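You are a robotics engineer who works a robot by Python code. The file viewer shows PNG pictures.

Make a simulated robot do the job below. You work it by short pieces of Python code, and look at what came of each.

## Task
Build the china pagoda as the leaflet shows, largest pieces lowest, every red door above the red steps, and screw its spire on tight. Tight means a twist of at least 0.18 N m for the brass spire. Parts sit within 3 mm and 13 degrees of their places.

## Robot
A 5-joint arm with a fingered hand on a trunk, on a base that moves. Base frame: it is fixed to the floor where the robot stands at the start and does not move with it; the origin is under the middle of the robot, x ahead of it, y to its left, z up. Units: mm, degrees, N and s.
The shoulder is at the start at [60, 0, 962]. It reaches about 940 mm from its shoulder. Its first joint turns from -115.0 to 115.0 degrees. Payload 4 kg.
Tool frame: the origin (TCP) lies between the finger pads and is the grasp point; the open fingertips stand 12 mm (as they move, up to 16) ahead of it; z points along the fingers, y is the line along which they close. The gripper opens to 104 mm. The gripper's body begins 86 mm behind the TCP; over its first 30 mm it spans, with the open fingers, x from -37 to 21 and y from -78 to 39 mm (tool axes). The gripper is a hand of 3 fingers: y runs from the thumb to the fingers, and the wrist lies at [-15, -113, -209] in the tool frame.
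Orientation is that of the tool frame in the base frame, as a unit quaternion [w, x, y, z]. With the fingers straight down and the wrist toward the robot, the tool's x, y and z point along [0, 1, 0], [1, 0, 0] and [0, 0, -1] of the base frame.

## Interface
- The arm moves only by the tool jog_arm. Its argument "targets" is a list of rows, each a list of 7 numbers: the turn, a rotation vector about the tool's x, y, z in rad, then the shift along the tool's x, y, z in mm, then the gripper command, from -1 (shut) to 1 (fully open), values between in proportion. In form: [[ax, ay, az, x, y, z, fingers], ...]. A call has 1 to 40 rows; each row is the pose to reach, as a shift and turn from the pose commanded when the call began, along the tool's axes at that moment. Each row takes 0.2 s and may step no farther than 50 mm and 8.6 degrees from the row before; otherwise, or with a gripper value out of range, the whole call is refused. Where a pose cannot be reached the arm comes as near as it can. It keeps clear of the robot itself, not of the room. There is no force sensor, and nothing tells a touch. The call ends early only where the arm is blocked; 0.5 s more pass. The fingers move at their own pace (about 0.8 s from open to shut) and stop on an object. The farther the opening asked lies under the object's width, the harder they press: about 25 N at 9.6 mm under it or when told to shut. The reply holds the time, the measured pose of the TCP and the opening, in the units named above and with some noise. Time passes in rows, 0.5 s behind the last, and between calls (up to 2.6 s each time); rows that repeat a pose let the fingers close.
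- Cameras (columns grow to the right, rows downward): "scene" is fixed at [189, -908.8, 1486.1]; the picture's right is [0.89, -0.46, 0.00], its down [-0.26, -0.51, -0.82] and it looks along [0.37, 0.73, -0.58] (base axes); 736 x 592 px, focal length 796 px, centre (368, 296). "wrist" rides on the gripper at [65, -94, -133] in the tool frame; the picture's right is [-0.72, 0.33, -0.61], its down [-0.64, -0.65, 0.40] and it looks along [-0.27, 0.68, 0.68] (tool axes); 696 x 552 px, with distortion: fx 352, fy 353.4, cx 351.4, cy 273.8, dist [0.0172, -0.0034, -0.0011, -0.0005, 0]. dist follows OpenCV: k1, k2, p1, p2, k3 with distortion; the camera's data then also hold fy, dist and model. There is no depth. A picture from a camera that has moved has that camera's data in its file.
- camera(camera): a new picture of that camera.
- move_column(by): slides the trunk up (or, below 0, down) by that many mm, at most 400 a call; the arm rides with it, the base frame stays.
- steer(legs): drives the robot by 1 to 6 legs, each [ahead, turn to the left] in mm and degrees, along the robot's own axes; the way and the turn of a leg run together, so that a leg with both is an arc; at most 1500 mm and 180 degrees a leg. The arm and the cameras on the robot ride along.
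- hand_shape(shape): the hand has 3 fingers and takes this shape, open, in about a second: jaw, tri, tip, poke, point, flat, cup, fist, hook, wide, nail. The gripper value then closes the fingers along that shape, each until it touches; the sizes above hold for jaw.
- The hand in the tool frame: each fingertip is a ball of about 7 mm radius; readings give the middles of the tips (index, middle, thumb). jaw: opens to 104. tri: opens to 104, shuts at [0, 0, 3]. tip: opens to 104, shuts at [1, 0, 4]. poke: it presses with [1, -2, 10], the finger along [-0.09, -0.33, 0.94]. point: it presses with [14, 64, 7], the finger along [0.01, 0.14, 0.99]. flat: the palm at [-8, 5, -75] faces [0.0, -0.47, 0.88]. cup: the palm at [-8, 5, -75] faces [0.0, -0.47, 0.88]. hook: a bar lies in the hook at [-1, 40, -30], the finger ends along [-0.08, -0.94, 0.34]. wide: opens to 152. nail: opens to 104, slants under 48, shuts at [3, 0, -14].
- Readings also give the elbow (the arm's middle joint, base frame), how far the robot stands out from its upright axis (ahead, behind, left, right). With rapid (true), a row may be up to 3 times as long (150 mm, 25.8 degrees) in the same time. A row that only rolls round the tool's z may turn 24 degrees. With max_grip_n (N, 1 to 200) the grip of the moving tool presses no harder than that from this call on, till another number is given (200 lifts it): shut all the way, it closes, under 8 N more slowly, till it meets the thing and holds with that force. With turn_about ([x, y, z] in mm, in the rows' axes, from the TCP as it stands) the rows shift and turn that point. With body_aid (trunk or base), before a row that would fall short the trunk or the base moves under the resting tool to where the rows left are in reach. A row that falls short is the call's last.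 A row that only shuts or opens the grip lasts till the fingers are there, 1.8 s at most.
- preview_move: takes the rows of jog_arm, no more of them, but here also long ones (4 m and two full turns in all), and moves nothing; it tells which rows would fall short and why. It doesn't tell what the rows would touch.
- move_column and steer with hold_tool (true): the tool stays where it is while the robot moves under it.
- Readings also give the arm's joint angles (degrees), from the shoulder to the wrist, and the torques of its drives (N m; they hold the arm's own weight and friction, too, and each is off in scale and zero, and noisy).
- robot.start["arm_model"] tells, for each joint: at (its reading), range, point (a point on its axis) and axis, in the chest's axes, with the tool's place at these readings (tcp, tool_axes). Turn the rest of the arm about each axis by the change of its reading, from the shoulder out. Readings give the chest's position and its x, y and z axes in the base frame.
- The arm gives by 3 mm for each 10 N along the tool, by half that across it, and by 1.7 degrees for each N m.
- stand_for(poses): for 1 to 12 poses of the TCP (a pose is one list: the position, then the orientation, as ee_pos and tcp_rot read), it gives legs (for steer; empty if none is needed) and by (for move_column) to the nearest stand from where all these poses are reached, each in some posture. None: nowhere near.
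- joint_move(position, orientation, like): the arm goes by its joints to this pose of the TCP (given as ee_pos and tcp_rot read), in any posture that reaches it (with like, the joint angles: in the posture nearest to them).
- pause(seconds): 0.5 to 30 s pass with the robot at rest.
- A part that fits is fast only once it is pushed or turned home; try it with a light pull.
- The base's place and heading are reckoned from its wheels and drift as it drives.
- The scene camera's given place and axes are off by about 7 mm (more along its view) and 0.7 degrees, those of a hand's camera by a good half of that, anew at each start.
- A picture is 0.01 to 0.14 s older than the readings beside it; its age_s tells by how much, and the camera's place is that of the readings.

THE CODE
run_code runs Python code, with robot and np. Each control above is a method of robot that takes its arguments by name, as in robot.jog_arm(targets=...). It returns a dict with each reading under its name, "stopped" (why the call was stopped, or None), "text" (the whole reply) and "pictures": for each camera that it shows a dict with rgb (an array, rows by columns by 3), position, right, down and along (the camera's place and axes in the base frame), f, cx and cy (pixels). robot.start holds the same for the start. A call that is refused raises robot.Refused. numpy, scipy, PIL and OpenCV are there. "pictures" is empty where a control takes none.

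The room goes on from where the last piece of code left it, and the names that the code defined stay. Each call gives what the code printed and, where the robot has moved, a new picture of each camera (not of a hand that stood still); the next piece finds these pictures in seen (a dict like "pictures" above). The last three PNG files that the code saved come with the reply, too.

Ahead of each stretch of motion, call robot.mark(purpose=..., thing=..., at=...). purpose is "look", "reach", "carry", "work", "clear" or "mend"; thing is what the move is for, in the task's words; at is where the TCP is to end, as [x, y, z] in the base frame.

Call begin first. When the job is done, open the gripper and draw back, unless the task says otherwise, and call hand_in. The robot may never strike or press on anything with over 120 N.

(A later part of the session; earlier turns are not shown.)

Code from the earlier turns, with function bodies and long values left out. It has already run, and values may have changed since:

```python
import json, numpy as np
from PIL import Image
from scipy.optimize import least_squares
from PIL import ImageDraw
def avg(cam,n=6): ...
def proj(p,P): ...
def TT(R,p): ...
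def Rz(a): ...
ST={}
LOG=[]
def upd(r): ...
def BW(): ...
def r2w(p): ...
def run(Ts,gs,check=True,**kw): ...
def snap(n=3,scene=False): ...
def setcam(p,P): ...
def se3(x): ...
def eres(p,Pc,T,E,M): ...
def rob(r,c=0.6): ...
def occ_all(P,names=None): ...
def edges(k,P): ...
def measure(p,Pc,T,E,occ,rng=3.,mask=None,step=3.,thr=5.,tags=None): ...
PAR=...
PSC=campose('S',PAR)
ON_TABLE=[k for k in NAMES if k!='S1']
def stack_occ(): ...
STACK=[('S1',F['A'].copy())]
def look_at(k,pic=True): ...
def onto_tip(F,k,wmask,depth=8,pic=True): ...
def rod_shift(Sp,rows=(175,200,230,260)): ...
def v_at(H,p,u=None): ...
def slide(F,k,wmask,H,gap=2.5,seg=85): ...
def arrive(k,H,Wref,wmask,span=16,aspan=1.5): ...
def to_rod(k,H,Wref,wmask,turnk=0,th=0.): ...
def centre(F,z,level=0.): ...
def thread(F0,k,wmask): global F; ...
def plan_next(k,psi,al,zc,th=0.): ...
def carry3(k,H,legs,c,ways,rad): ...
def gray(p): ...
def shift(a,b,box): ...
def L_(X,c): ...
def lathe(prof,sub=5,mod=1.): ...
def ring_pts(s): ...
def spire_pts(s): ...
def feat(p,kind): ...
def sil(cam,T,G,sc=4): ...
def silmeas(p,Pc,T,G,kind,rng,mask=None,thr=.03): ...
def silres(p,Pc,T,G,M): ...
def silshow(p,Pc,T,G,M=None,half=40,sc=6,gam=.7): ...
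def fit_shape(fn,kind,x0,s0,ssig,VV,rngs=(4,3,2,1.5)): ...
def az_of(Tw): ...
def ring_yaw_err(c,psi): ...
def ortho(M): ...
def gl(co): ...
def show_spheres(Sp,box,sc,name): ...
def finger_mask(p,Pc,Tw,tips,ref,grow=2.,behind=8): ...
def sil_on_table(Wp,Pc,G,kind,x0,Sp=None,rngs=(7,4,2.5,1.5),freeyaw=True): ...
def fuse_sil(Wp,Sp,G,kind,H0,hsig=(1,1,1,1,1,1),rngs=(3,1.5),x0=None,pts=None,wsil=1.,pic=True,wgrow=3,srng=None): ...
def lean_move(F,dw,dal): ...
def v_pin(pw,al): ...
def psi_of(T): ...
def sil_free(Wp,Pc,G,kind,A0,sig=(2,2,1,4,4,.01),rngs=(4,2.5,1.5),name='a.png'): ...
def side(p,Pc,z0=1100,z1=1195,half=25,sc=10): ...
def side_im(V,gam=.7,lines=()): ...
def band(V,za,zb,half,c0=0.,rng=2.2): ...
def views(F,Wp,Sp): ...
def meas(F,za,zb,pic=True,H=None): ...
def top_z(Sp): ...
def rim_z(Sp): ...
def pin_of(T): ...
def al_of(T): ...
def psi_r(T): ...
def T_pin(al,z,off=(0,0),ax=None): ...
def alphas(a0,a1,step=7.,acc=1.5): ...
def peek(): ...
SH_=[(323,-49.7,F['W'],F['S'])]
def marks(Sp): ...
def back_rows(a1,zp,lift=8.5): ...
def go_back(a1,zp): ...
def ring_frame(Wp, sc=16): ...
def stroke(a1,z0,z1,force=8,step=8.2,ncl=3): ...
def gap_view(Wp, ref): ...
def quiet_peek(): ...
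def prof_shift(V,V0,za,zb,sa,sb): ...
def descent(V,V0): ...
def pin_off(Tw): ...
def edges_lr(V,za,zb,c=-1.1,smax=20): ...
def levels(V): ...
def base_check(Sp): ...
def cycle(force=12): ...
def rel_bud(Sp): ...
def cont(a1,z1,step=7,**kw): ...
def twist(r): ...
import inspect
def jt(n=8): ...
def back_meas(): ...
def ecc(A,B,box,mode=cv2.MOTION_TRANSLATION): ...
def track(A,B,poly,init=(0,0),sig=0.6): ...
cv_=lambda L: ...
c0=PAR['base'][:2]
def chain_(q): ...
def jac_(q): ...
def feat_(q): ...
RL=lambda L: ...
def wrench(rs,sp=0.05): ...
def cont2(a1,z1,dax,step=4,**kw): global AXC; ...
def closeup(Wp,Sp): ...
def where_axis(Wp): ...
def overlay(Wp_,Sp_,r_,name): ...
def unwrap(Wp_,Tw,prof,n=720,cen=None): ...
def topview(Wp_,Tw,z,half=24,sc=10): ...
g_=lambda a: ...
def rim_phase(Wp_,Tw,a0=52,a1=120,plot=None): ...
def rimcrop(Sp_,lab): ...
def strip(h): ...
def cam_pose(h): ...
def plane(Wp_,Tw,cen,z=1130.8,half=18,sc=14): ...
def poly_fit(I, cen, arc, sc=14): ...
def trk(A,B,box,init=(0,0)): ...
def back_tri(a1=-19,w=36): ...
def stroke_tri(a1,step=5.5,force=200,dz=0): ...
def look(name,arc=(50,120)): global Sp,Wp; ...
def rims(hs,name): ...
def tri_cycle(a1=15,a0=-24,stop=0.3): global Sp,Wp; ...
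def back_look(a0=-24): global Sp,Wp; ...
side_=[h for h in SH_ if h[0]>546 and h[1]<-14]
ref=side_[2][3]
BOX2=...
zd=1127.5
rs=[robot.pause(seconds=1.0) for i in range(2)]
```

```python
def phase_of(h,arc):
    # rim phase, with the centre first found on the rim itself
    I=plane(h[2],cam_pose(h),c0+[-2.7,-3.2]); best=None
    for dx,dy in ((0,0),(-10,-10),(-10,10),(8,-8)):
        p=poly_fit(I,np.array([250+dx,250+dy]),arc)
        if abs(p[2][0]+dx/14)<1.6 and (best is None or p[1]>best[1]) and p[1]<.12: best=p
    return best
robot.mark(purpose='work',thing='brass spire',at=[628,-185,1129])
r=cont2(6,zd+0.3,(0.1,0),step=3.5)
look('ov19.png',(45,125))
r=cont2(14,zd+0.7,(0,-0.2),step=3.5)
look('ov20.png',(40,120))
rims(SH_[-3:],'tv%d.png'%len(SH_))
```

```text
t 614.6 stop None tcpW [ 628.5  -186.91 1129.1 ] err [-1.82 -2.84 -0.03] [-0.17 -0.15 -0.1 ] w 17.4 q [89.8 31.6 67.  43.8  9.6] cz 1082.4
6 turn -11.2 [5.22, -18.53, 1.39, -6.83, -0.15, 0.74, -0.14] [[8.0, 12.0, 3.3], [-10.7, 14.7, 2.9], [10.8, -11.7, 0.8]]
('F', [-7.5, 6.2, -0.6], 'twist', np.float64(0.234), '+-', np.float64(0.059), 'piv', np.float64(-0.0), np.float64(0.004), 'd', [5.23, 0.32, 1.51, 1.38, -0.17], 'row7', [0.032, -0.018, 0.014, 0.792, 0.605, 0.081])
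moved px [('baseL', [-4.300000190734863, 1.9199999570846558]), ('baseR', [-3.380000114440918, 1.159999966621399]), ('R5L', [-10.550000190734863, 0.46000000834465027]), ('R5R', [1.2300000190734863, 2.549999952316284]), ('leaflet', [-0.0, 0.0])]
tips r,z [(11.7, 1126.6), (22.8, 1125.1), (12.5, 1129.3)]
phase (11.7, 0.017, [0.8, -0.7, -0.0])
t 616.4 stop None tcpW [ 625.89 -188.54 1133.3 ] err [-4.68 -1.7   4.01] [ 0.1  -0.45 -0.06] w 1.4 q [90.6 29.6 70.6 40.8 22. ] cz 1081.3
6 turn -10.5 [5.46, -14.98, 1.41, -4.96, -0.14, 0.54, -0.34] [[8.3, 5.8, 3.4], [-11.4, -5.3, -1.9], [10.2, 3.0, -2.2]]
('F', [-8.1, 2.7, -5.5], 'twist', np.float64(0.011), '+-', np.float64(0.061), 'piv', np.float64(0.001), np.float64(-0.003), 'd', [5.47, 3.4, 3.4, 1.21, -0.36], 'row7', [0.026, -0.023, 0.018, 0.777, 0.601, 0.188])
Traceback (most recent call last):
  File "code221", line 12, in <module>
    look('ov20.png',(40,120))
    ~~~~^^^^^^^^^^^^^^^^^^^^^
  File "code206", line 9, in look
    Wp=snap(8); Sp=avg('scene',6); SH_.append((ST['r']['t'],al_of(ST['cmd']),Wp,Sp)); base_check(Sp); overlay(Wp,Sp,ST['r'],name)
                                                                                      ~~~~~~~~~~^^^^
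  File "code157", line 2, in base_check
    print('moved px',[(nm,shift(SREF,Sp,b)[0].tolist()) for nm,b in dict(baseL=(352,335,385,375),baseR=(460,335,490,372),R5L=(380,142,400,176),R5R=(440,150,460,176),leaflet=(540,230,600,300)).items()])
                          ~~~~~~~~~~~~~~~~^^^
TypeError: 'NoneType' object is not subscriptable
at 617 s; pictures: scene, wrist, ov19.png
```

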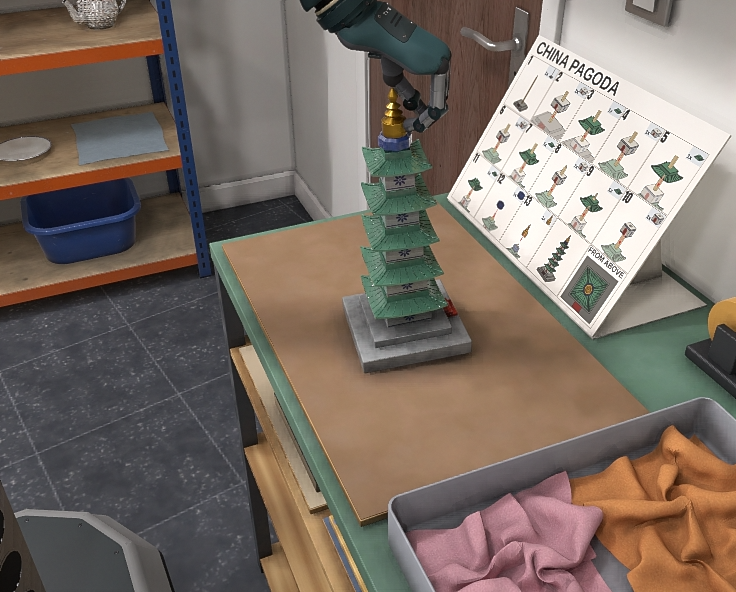

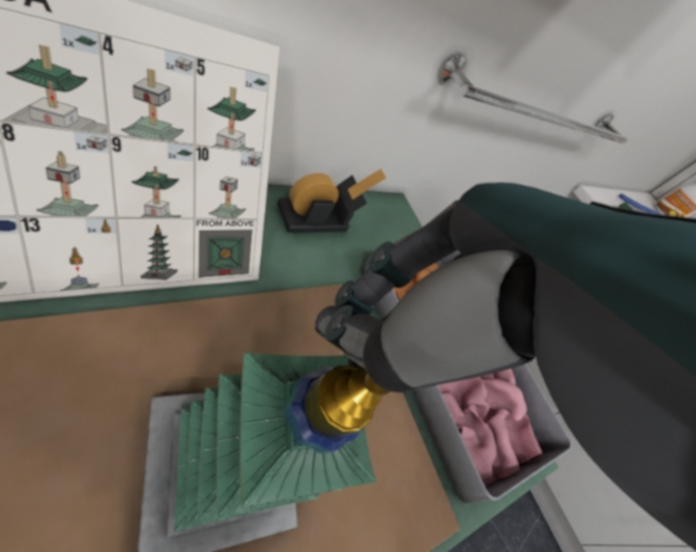

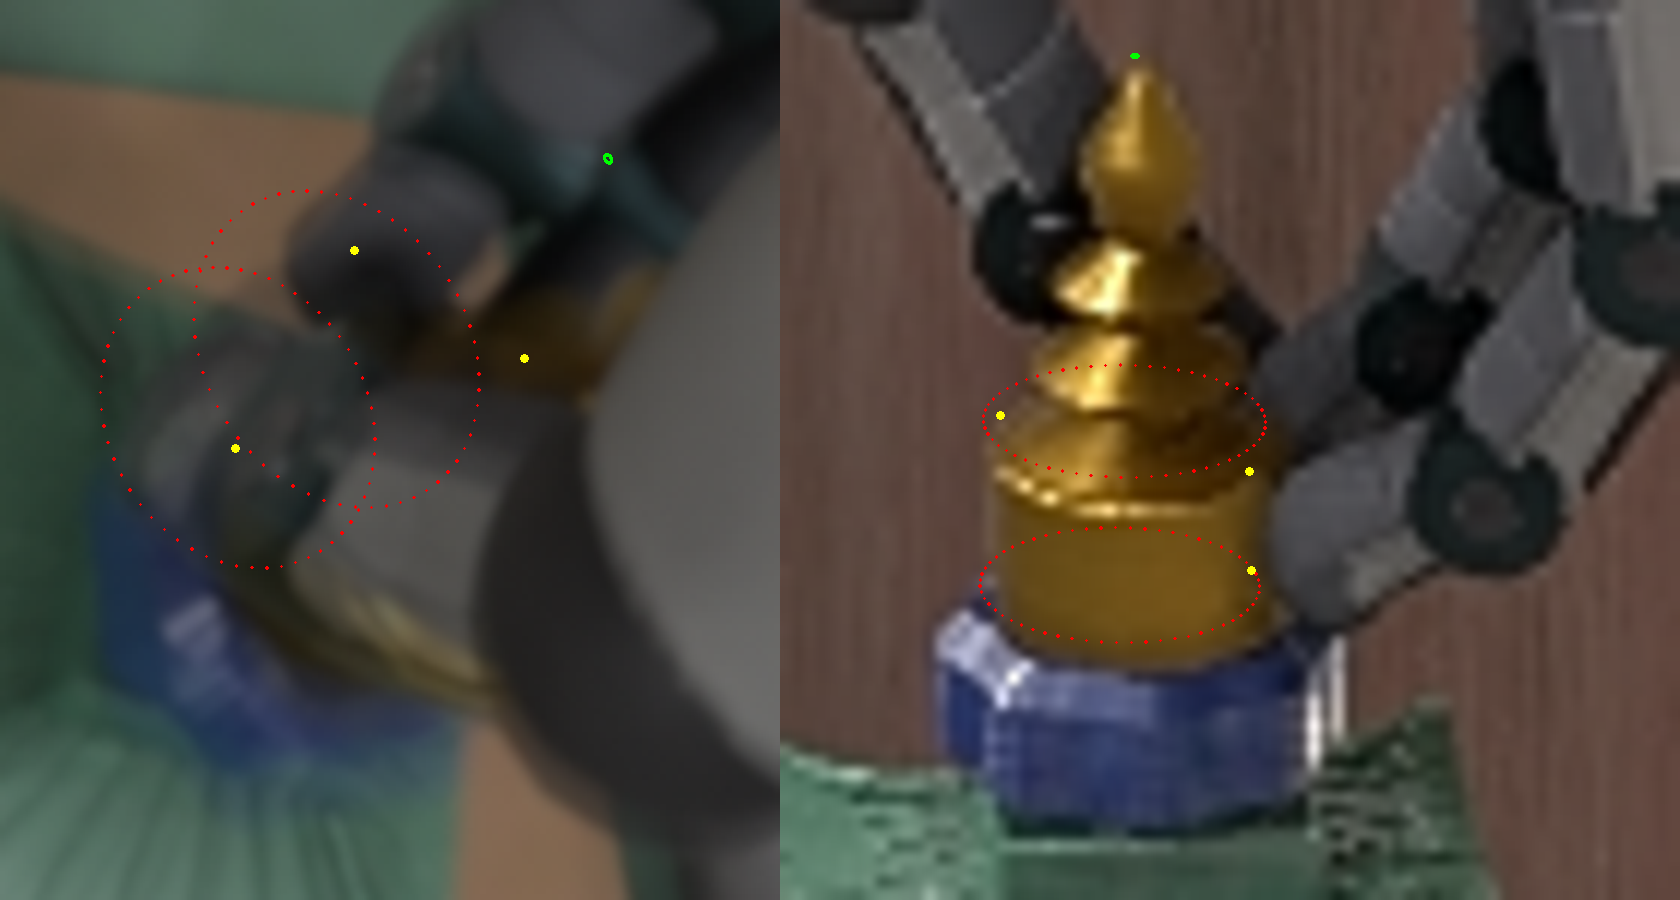

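```python
Wa=snap(3); Sa=avg('scene',4); Wp=snap(6); Sp=avg('scene',8)
print('still?',trk(Sa,Sp,(380,88,405,150)),trk(SH_[-1][3],Sp,(380,88,405,150)))
A_=Image.fromarray(np.asarray(Sp['rgb']).clip(0,255).astype(np.uint8)[40:390,325:495]).resize((595,1225),Image.BICUBIC)
B_=Image.fromarray(np.asarray(Sp['rgb']).clip(0,255).astype(np.uint8)[45:185,355:465]).resize((962,1225),Image.BICUBIC)
Image.fromarray(np.hstack([np.array(A_),np.array(B_)])).save('m1.png')
Image.fromarray(g_(np.asarray(Wp['rgb'],float)[250:470,260:460]*1.2)).resize((1000,1100),Image.BICUBIC).save('m2.png')
print(ST['r']['text'][:500]); print(PAR['base']); print([(n,np.round(T[:3,3],1).tolist()) for n,T in STACK])
```

```text
still? [-0.  0.] [ 0. -0.]
t: 616.4
ee_pos: [608.5, -135.5, 1133.3]
tcp_rot: [-0.045, 0.92, 0.373, 0.109]
width: 1.4
shape: tri
fingertips: [[8.3, 5.8, 3.4], [-11.4, -5.3, -1.9], [10.2, 3.0, -2.2]]
joint angles: [90.6, 29.6, 0.0, 70.6, 0.0, 40.8, 22.0]
joint torques: [5.46, -14.98, 1.41, -4.96, -0.14, 0.54, -0.34]
elbow: [173.0, 69.2, 1357.7]
joints allow a turn about the tool's z of: [0.0, 0.0]
trunk travel left (down, up): [-595.0, 395.0]
robot x, y, heading: [-31.5, 117.1, 62.0]
stands out: [286.0, 286.0, 326.0, 719.0]
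[ 630.39 -183.2   -19.65]
[('S1', [630.4, -183.2, 865.1]), ('R1', [630.4, -183.2, 891.9]), ('S2', [630.4, -183.2, 911.7]), ('R2', [630.4, -183.2, 939.0]), ('S3', [630.4, -183.2, 958.9]), ('R3', [630.4, -183.2, 985.8]), ('S4', [630.4, -183.2, 1005.7]), ('R4', [630.4, -183.2, 1032.7]), ('S5', [630.4, -183.2, 1052.5]), ('R5', [630.4, -183.2, 1079.4]), ('ring', [630.4, -183.2, 1099.2])]
at 617 s; pictures: m1.png, m2.png
```

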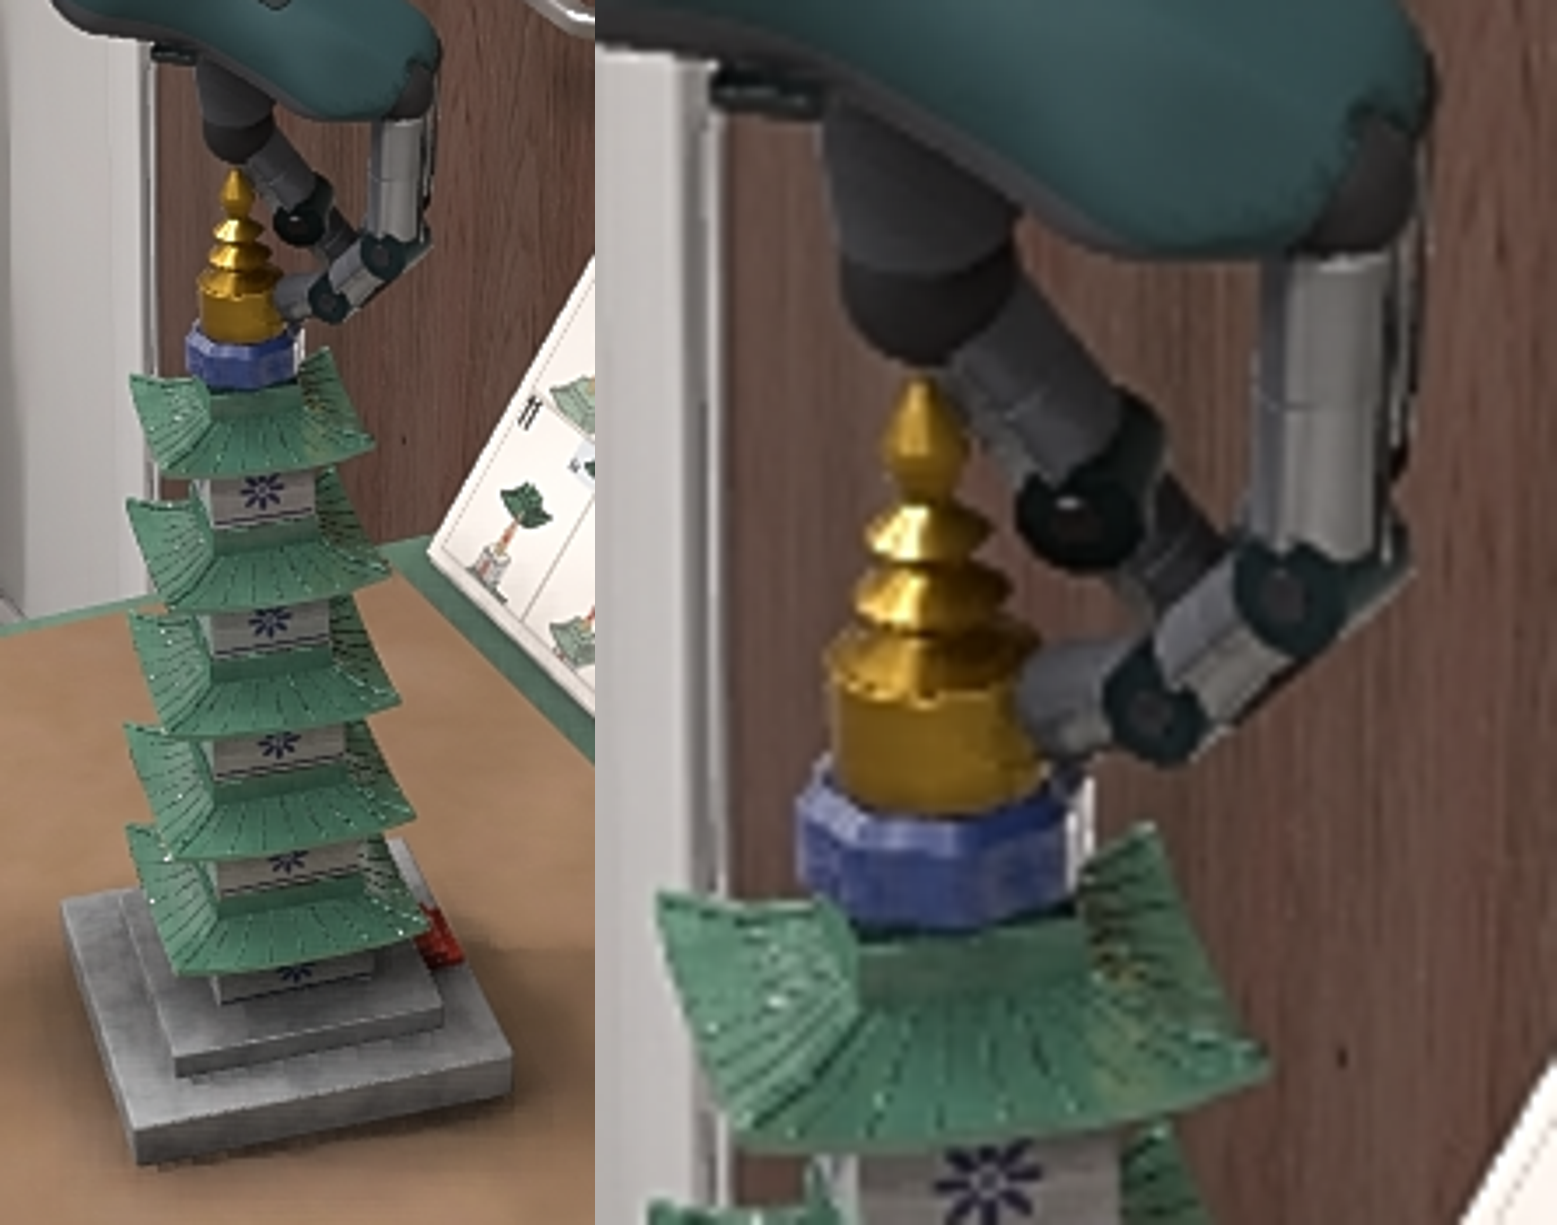

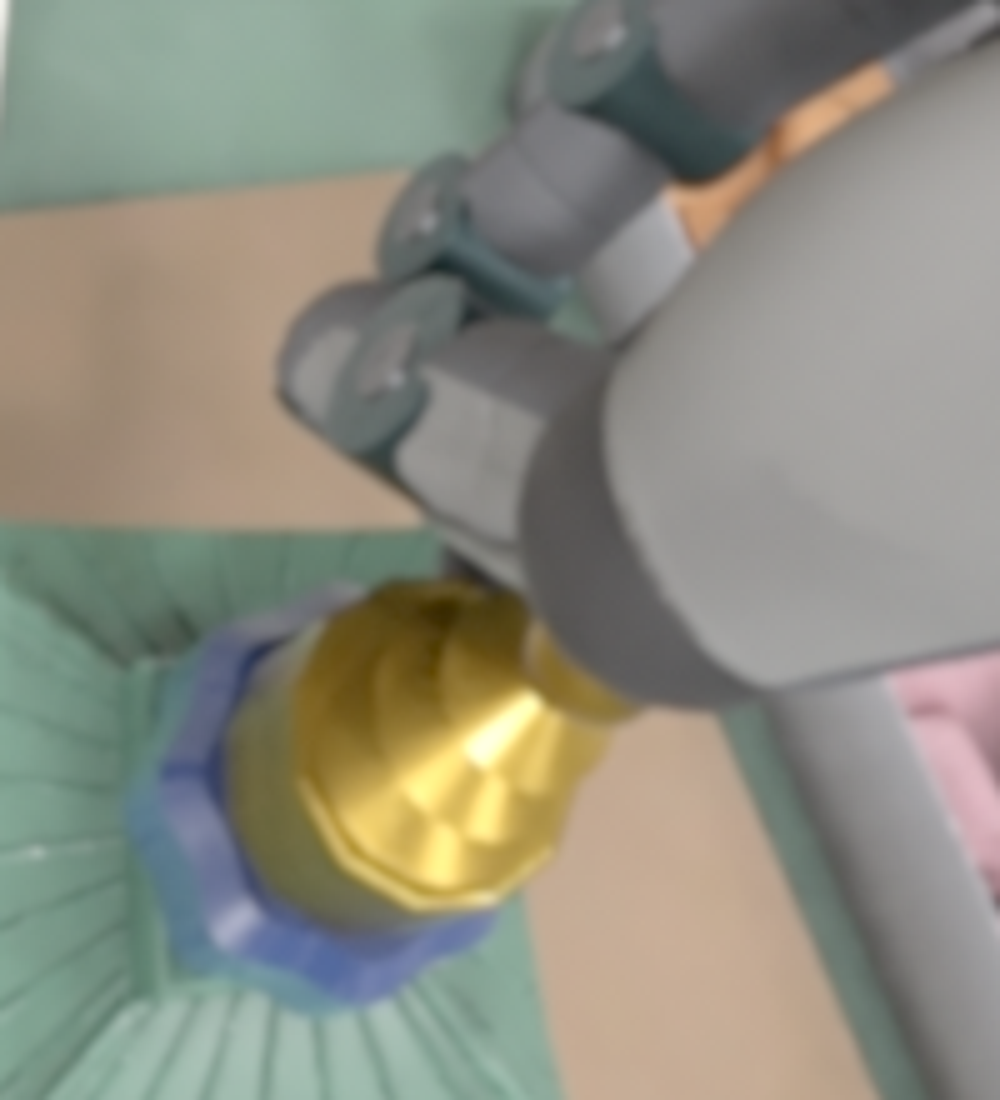

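```python
zt_=PAR['zt'][0]; hb=PAR['bd'][0]/2; Tb0=TT(Rz(PAR['base'][2]),[*c0,zt_])
def pose_fit(Sp_,x0,hold=True):
    cam=setcam(Sp_,PSC); parts=[(Tb0,edges('base',PAR))]+[(T,edges(n,PAR)) for n,T in STACK if n!='ring']; x=np.array(x0,float)
    D=lambda x:Tb0@se3(x)@np.linalg.inv(Tb0)
    for rng in (4,2.5,1.5,1.2):
        FM=[]
        for T,E_ in parts:
            # measure in the frame of the untilted pagoda, so that the stored occluders hold
            M=measure(Sp_,np.linalg.inv(D(x))@PSC,T,E_,occ_all(PAR,ON_TABLE)+stack_occ(),rng=rng,step=2.)
            if len(M): FM.append((T,E_,M))
        def res(x):
            cz=min((se3(x)@[a*hb,b*hb,0,1])[2] for a in(-1,1) for b in(-1,1))
            return np.concatenate([rob(eres(Sp_,np.linalg.inv(D(x))@PSC,T,E_,M))/.5 for T,E_,M in FM]+[[cz/.1]])
        s=least_squares(res,x); x=s.x
    cs=[(se3(x)@[a*hb,b*hb,0,1])[:3] for a,b in((-1,-1),(-1,1),(1,1),(1,-1))]
    drum=(D(x)@np.r_[c0,1126,1])[:3]
    print('x',np.round(x,2),'n',sum(len(m[2]) for m in FM),'rms',round(np.sqrt(np.mean(s.fun**2))*.5,2),'corner z',[round(float(c[2]),1) for c in cs],'drum',np.round(drum,1))
    return x,D(x),drum
rest=[h for h in SH_ if abs(h[0]-607.1)<.1][0]
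xr,Dr,dr_=pose_fit(rest[3],[-3,-4,0,0,0,-1])
xt,Dt,dt_=pose_fit(Sp,[-3,-4,6.4,0,-5.3,-1])
print('return (world)',np.round(dr_-dt_,1),'robot',np.round(Rz(-58.42)[:3,:3]@(dr_-dt_),1))
cam=setcam(Sp,np.linalg.inv(Dt)@PSC); im=Image.fromarray(np.asarray(Sp['rgb']).clip(0,255).astype(np.uint8)[70:390,325:495]).resize((680,1280),Image.BICUBIC); d=ImageDraw.Draw(im)
for T,E_ in [(Tb0,edges('base',PAR))]+[(T,edges(n,PAR)) for n,T in STACK if n!='ring']:
    for e in E_:
        uv=proj(cam,np.array([e[0],e[1]])@T[:3,:3].T+T[:3,3]); d.line([tuple((p+.5-[325,70])*4) for p in uv],fill='yellow',width=1)
u,v=proj(cam,np.array([[*c0,1165.5]]))[0]; d.ellipse([(u+.5-325)*4-3,(v+.5-70)*4-3,(u+.5-325)*4+3,(v+.5-70)*4+3],fill='lime')
im.save('m3.png')
Tt=BW()@ST['T']; Ti=np.linalg.inv(Tt)
print('drum, bud in tool',[np.round((Ti@Dt@np.r_[c0,z,1])[:3],1) for z in (1126,1158,1165)])
```

```text
x [-3.91 -3.85  0.53  0.28 -0.15 -1.6 ] n 710 rms 0.33 corner z [0.0, 0.7, 1.1, 0.4] drum [ 624.2 -186.6 1126.5]
x [-7.27 -0.02  9.96  3.09 -5.11  1.68] n 525 rms 0.41 corner z [0.0, 7.4, 19.9, 12.6] drum [ 593.7 -187.3 1134.4]
return (world) [30.5  0.7 -7.8] robot [ 16.6 -25.6  -7.8]
drum, bud in tool [array([-22.7, -21.8,  -6.5]), array([-18.1, -23.4, -38.2]), array([-17.1, -23.8, -45.1])]
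at 617 s; pictures: m3.png
```

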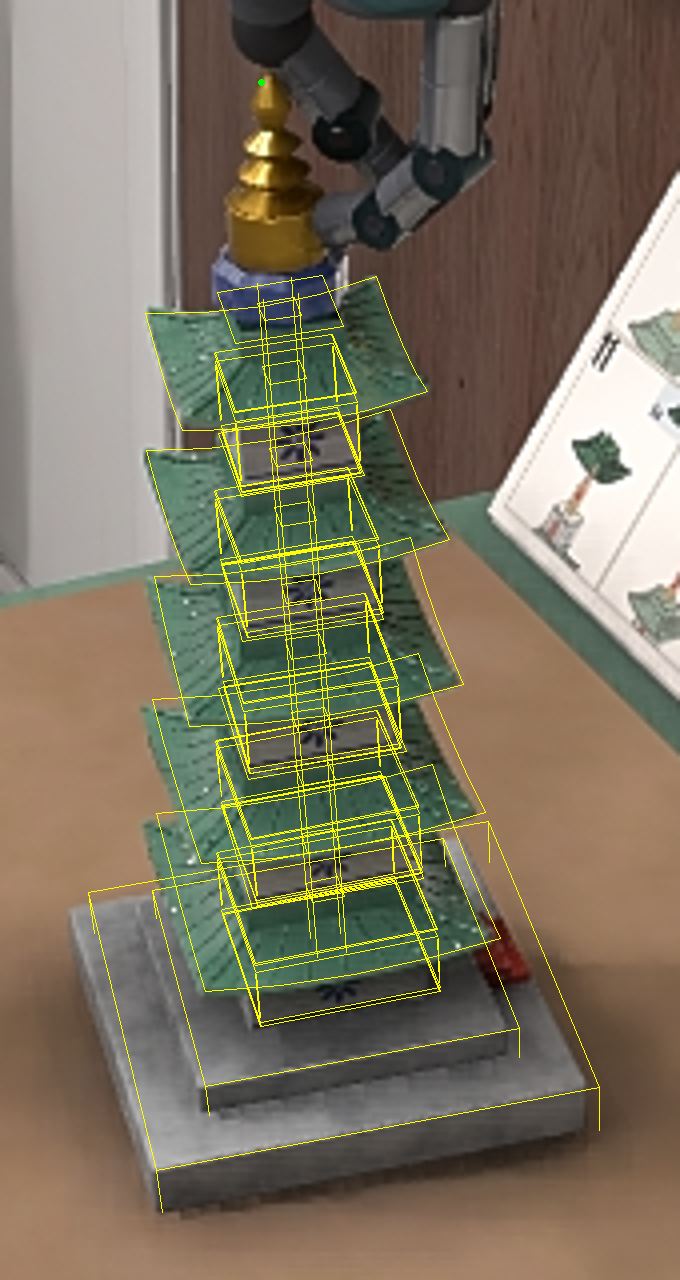

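```python
h1,w2,h2=PAR['bd'][1],PAR['bd'][2]/2,PAR['bd'][3]
P3=np.array([[-hb,hb,h1],[-hb,-hb,h1],[hb,-hb,h1],[-hb,-hb,0],[hb,-hb,0],[-w2,-w2,h2],[w2,-w2,h2],[-w2,w2,h2],[0,0,1165.7-zt_]])
UV=np.array([(70,908),(153,1168),(586,1090),(157,1210),(585,1130),(198,1088),(505,1030),(138,900),(268,72)])/4-.5+[325,70]
cam=setcam(Sp,PSC)
def rs_(x):
    T=Tb0@se3(x); cz=min((se3(x)@[a*hb,b*hb,0,1])[2] for a in(-1,1) for b in(-1,1))
    return np.r_[(proj(cam,P3@T[:3,:3].T+T[:3,3])-UV).ravel(),cz/.2]
s=least_squares(rs_,[-3,-4,6.4,0.2,-5.3,-1]); print(np.round(s.x,2),np.round(s.fun,1))
src=inspect.getsource(pose_fit).replace('(4,2.5,1.5,1.2)','(1.5,1.2,1.)'); exec(src)
xt,Dt,dt_=pose_fit(Sp,s.x)
print('return (world)',np.round(dr_-dt_,1),'robot',np.round(Rz(-58.42)[:3,:3]@(dr_-dt_),1))
cam=setcam(Sp,np.linalg.inv(Dt)@PSC); im=Image.fromarray(np.asarray(Sp['rgb']).clip(0,255).astype(np.uint8)[70:390,325:495]).resize((680,1280),Image.BICUBIC); d=ImageDraw.Draw(im)
for T,E_ in [(Tb0,edges('base',PAR))]+[(T,edges(n,PAR)) for n,T in STACK if n[0]=='R']:
    for e in E_:
        uv=proj(cam,np.array([e[0],e[1]])@T[:3,:3].T+T[:3,3]); d.line([tuple((p+.5-[325,70])*4) for p in uv],fill='yellow',width=1)
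u,v=proj(cam,np.array([[*c0,1165.5]]))[0]; d.ellipse([(u+.5-325)*4-3,(v+.5-70)*4-3,(u+.5-325)*4+3,(v+.5-70)*4+3],fill='lime')
im.save('m4.png')
Tt=BW()@ST['T']; Ti=np.linalg.inv(Tt)
print('drum, bud in tool',[np.round((Ti@Dt@np.r_[c0,z,1])[:3],1) for z in (1126,1158,1165)])
```

```text
[-11.82   2.7    4.94   0.66  -3.49   3.51] [ 0.2 -0.3 -0.8  0.1  0.4 -0.8 -0.7  0.7  0.6  0.2 -0.1 -0.5  0.6 -0.3 -0.4  0.5  0.2  0.  -0.1]
x [-12.72   1.52   5.44   1.06  -3.46   4.08] n 700 rms 0.33 corner z [0.0, 2.3, 10.8, 8.6] drum [ 600.4 -177.3 1130.9]
return (world) [23.8 -9.3 -4.3] robot [  4.5 -25.1  -4.3]
drum, bud in tool [array([-12.3, -25.1,  -0.4]), array([ -6.3, -26.5, -31.8]), array([ -5. , -26.8, -38.7])]
at 617 s; pictures: m4.png
```

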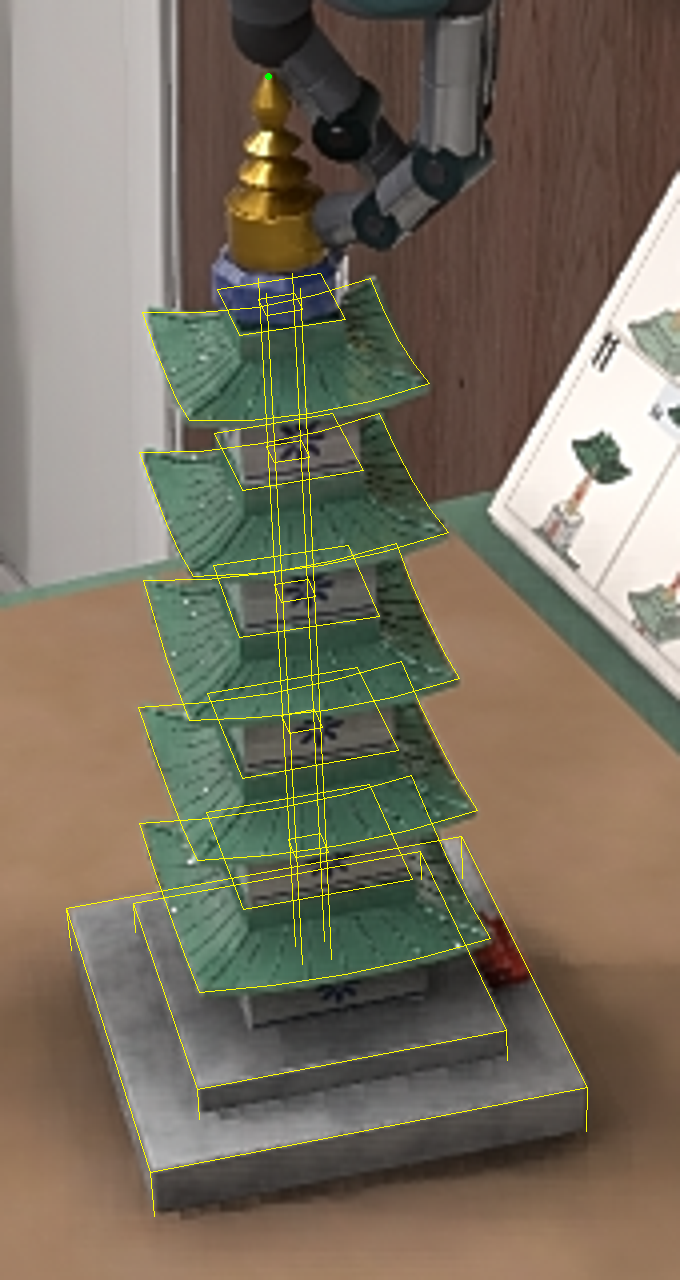

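```python
def glide(d,n,g=-1,purpose='mend',thing='china pagoda'):
    a0=al_of(ST['cmd']); p0=pin_of(ST['cmd']); k=np.arange(1,n+1); w=np.minimum(1,np.minimum(k,n+1-k)/2.5); fr=np.cumsum(w)/w.sum(); d=np.array(d,float)
    Ts=[T_pin(a0,p0[2]+d[2]*f,(0,0),ax=p0[:2]+d[:2]*f) for f in fr]
    robot.mark(purpose=purpose,thing=thing,at=np.round(r2w(Ts[-1][:3,3])).tolist())
    r=run(Ts,[g]*n); print(r['joint torques'],r['fingertips']); print(wrench([r])[:4]); return r
r=glide((6.0,-9.0,-2.5),8)
Wp=snap(4); Sp=avg('scene',6)
xt2,Dt2,dt2=pose_fit(Sp,xt*[1,1,.45,.3,.45,1]+[.3,.1,0,0,0,0])
print('drum, bud in tool',[np.round((np.linalg.inv(BW()@ST['T'])@Dt2@np.r_[c0,z,1])[:3],1) for z in (1126,1158,1165)])
def sceneview(Sp,name):
    A_=Image.fromarray(np.asarray(Sp['rgb']).clip(0,255).astype(np.uint8)[40:390,325:495]).resize((510,1050),Image.BICUBIC)
    B_=Image.fromarray(np.asarray(Sp['rgb']).clip(0,255).astype(np.uint8)[45:185,355:485]).resize((975,1050),Image.BICUBIC)
    Image.fromarray(np.hstack([np.array(A_),np.array(B_)])).save(name)
sceneview(Sp,'m5.png')
```

```text
t 618.9 stop None tcpW [ 638.04 -186.61 1129.7 ] err [-2.93 -1.71  2.91] [ 0.19 -0.    0.22] w 0.0 q [89.9 31.4 68.3 41.2 22.5] cz 1082.2
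[0.12, -15.31, 1.46, -3.62, -0.14, 1.07, -0.18] [[9.5, 2.0, 3.4], [-10.4, -6.3, -2.4], [1.1, 12.2, -4.4]]
('F', [-0.3, 4.9, -6.5], 'twist', np.float64(0.042))
x [-13.9    2.05   1.98   0.26  -1.4    4.27] n 702 rms 0.32 corner z [0.0, 0.5, 4.0, 3.4] drum [ 610.8 -175.7 1127.9]
drum, bud in tool [array([-13.6, -26. ,  -1.4]), array([ -6.4, -26.8, -32.6]), array([ -4.8, -26.9, -39.4])]
at 619 s; pictures: scene, wrist, m5.png
```

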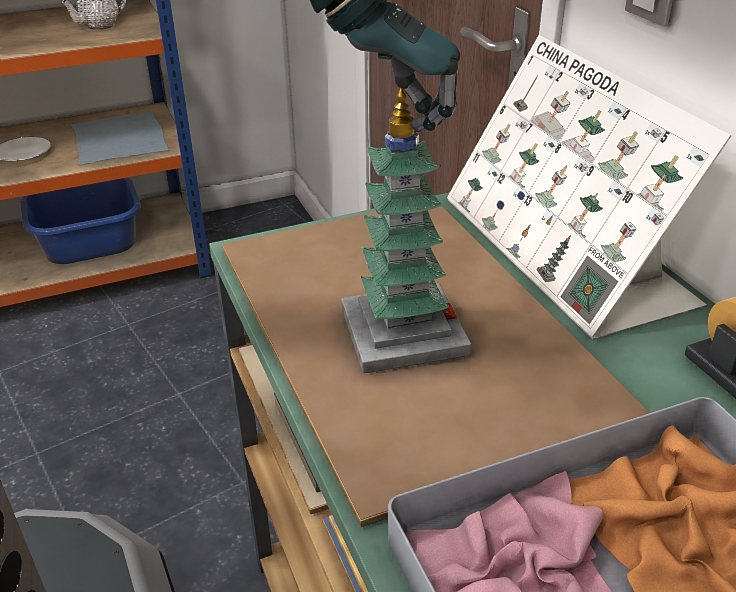

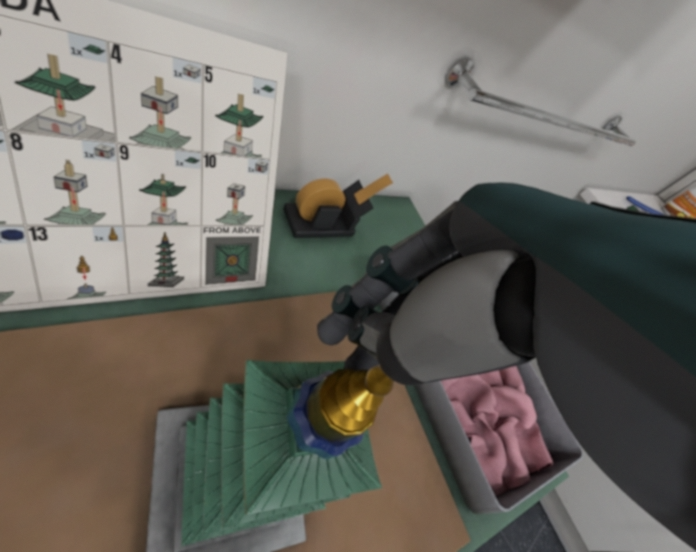

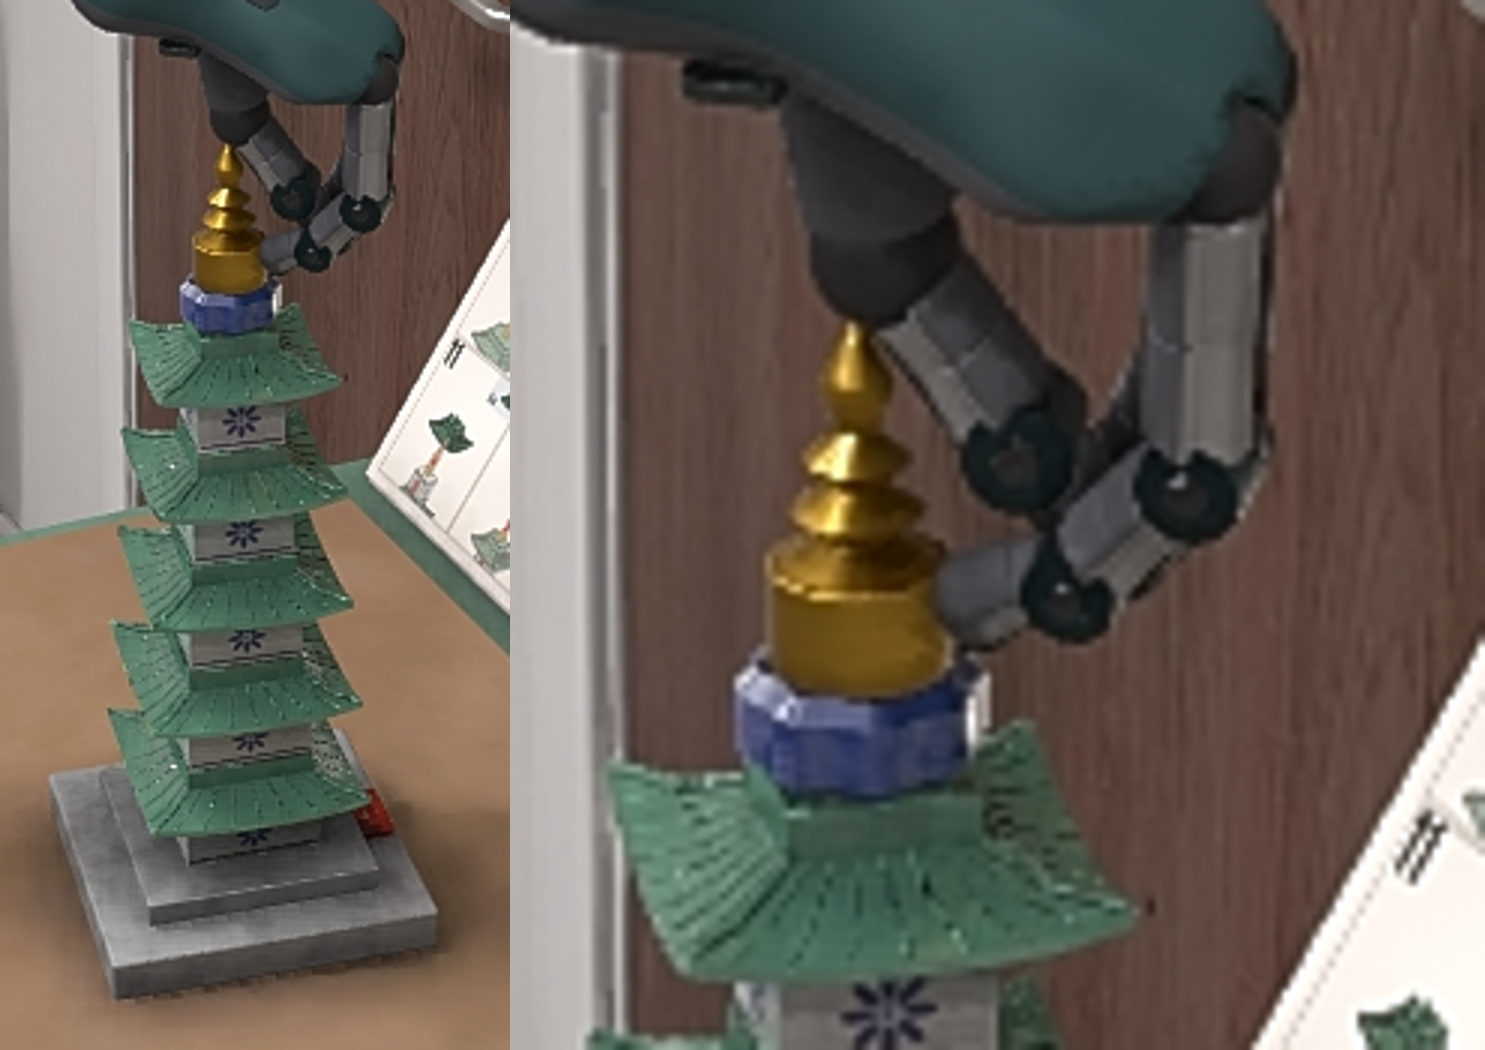

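```python
r=glide((2.7,-9.5,-0.3),8)
Wp=snap(4); Sp=avg('scene',8)
xt3,Dt3,dt3=pose_fit(Sp,[-14.3,2.2,.5,.26,-.2,4.3])
print('drum, bud in tool',[np.round((np.linalg.inv(BW()@ST['T'])@Dt3@np.r_[c0,z,1])[:3],1) for z in (1126,1158,1165)])
sceneview(Sp,'m6.png')
```

```text
t 620.9 stop None tcpW [ 647.02 -188.79 1128.1 ] err [-2.19 -1.3   1.61] [0.02 0.07 0.23] w 0.0 q [89.6 33.3 65.7 41.8 22.8] cz 1082.2
[-0.33, -17.5, 1.38, -7.31, -0.12, -0.16, -0.05] [[7.7, 2.5, 3.4], [-10.4, -7.1, -2.2], [-0.6, 10.5, -3.9]]
('F', [0.4, 1.1, -2.1], 'twist', np.float64(-0.027))
x [-13.86   1.88   0.44   0.13  -0.2    4.18] n 743 rms 0.31 corner z [0.0, 0.3, 0.8, 0.5] drum [ 616.8 -177.1 1126.4]
drum, bud in tool [array([-15.1, -28.6,  -2. ]), array([ -7.5, -28.7, -33.1]), array([ -5.8, -28.7, -39.9])]
at 621 s; pictures: scene, wrist, m6.png
```

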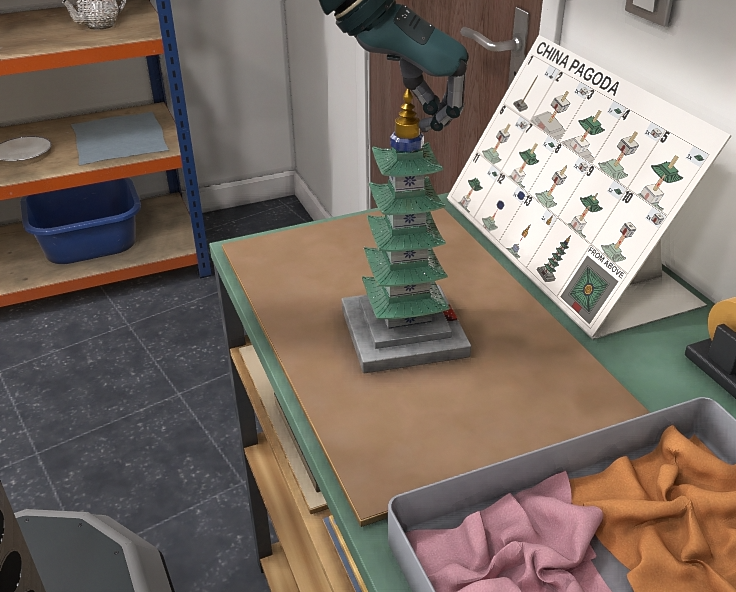

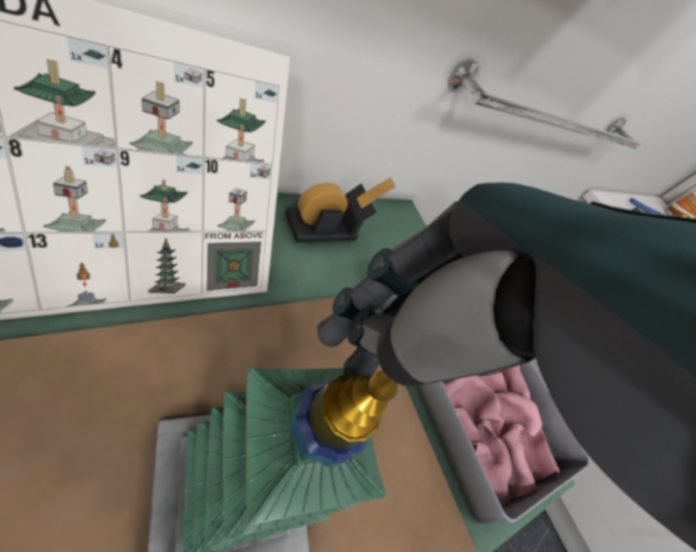

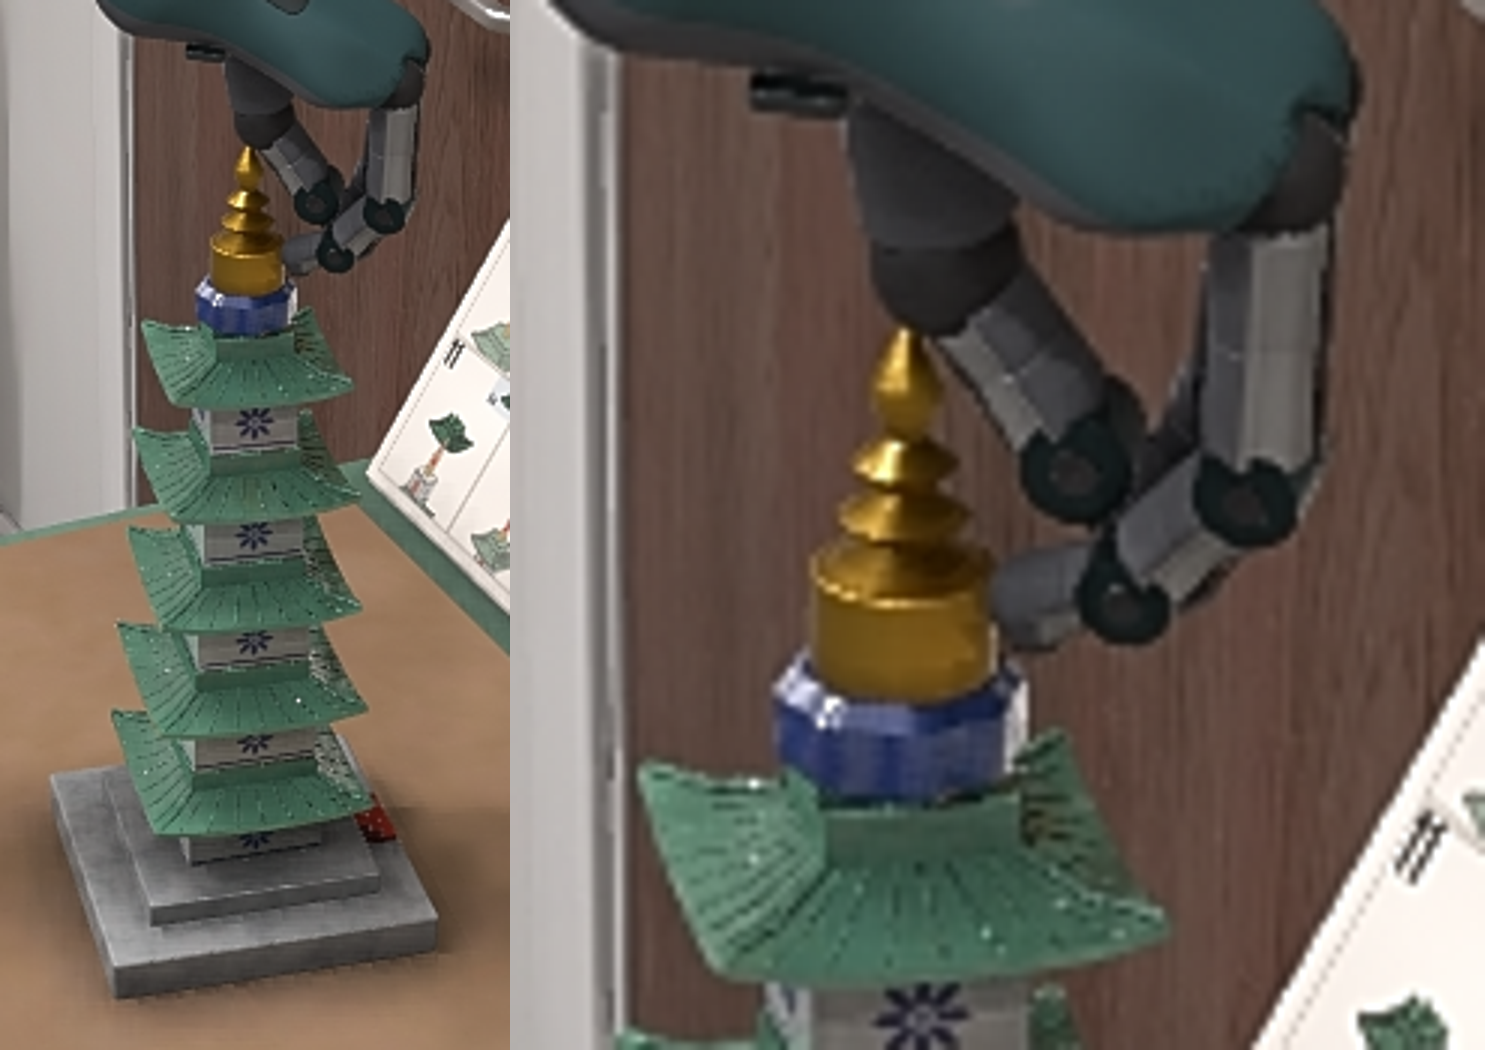

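```python
r=glide((1.5,-4,55),6,thing='brass spire')
Wp=snap(6); Sp=avg('scene',10); SH_.append((ST['r']['t'],al_of(ST['cmd']),Wp,Sp))
xt4,Dt4,dt4=pose_fit(Sp,xt3)
sceneview(Sp,'m7.png')
# where the drum lay, by the scene camera, at the starts of the earlier strokes
for t_,x0 in ((566.4,[-2.6,-4.6,.5,.2,-.2,-.6]),(573.6,[-2.8,-4.4,.5,.2,-.2,-.8]),(580.6,[-3,-4.3,.5,.2,-.2,-.8]),(588.7,[-3.4,-4,.5,.2,-.2,-1.2]),(597.4,[-3.7,-3.8,.5,.2,-.2,-1.4]),(607.1,xr)):
    h=[h for h in SH_ if abs(h[0]-t_)<.1][0]; x_,D_,d_=pose_fit(h[3],x0)
    print(t_,'drum in tool',np.round((np.linalg.inv(cam_pose(h))@np.r_[d_,1])[:3],1),'base xy',np.round((D_@np.r_[c0,zt_,1])[:2],1))
print('now base xy',np.round((Dt4@np.r_[c0,zt_,1])[:2],1))
```

```text
t 623.3 stop None tcpW [ 651.24 -190.16 1180.4 ] err [-2.78 -1.57 -1.09] [-0.09  0.01  0.12] w 0.0 q [89.5 34.6 55.  51.1 22.4] cz 1082.2
[-0.39, -19.02, 1.34, -8.28, -0.12, -0.66, 0.04] [[5.9, 1.1, 1.6], [-10.3, -8.4, -3.1], [-1.4, 10.1, -3.8]]
('F', [0.5, -0.2, -0.3], 'twist', np.float64(0.003))
x [-13.87   1.95   0.53   0.22  -0.2    4.27] n 745 rms 0.31 corner z [0.0, 0.5, 1.1, 0.5] drum [ 616.7 -177.5 1126.5]
x [-3.57 -4.58  0.35  0.1  -0.15 -0.89] n 713 rms 0.3 corner z [0.0, 0.3, 0.7, 0.4] drum [ 624.6 -186.5 1126.3]
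566.4 drum in tool [-1.  -1.6  3.1] base xy [ 625.5 -186.3]
x [-3.69 -4.25  0.34  0.1  -0.17 -0.85] n 702 rms 0.3 corner z [0.0, 0.3, 0.7, 0.4] drum [ 624.5 -186.1 1126.3]
573.6 drum in tool [ 0.9 -3.1  2.8] base xy [ 625.5 -186. ]
x [-3.78 -4.27  0.37  0.15 -0.15 -0.96] n 703 rms 0.3 corner z [0.0, 0.4, 0.7, 0.4] drum [ 624.4 -186.4 1126.4]
580.6 drum in tool [ 0.3 -5.   5.2] base xy [ 625.4 -185.9]
x [-4.14 -3.86  0.45  0.27 -0.11 -0.99] n 689 rms 0.3 corner z [-0.0, 0.6, 0.9, 0.3] drum [ 624.2 -186.5 1126.4]
588.7 drum in tool [-1.5 -5.2  3.2] base xy [ 625.2 -185.4]
x [-4.32 -3.62  0.42  0.24 -0.11 -1.22] n 711 rms 0.31 corner z [-0.0, 0.6, 0.8, 0.3] drum [ 624.2 -186.1 1126.4]
597.4 drum in tool [-1.  -3.3  1.9] base xy [ 625.1 -185.2]
x [-3.9  -3.83  0.51  0.28 -0.15 -1.57] n 698 rms 0.31 corner z [-0.0, 0.7, 1.0, 0.3] drum [ 624.2 -186.6 1126.5]
607.1 drum in tool [-1.3 -3.5  2.8] base xy [ 625.4 -185.5]
now base xy [ 618.  -176.7]
at 623 s; pictures: scene, wrist, m7.png
```

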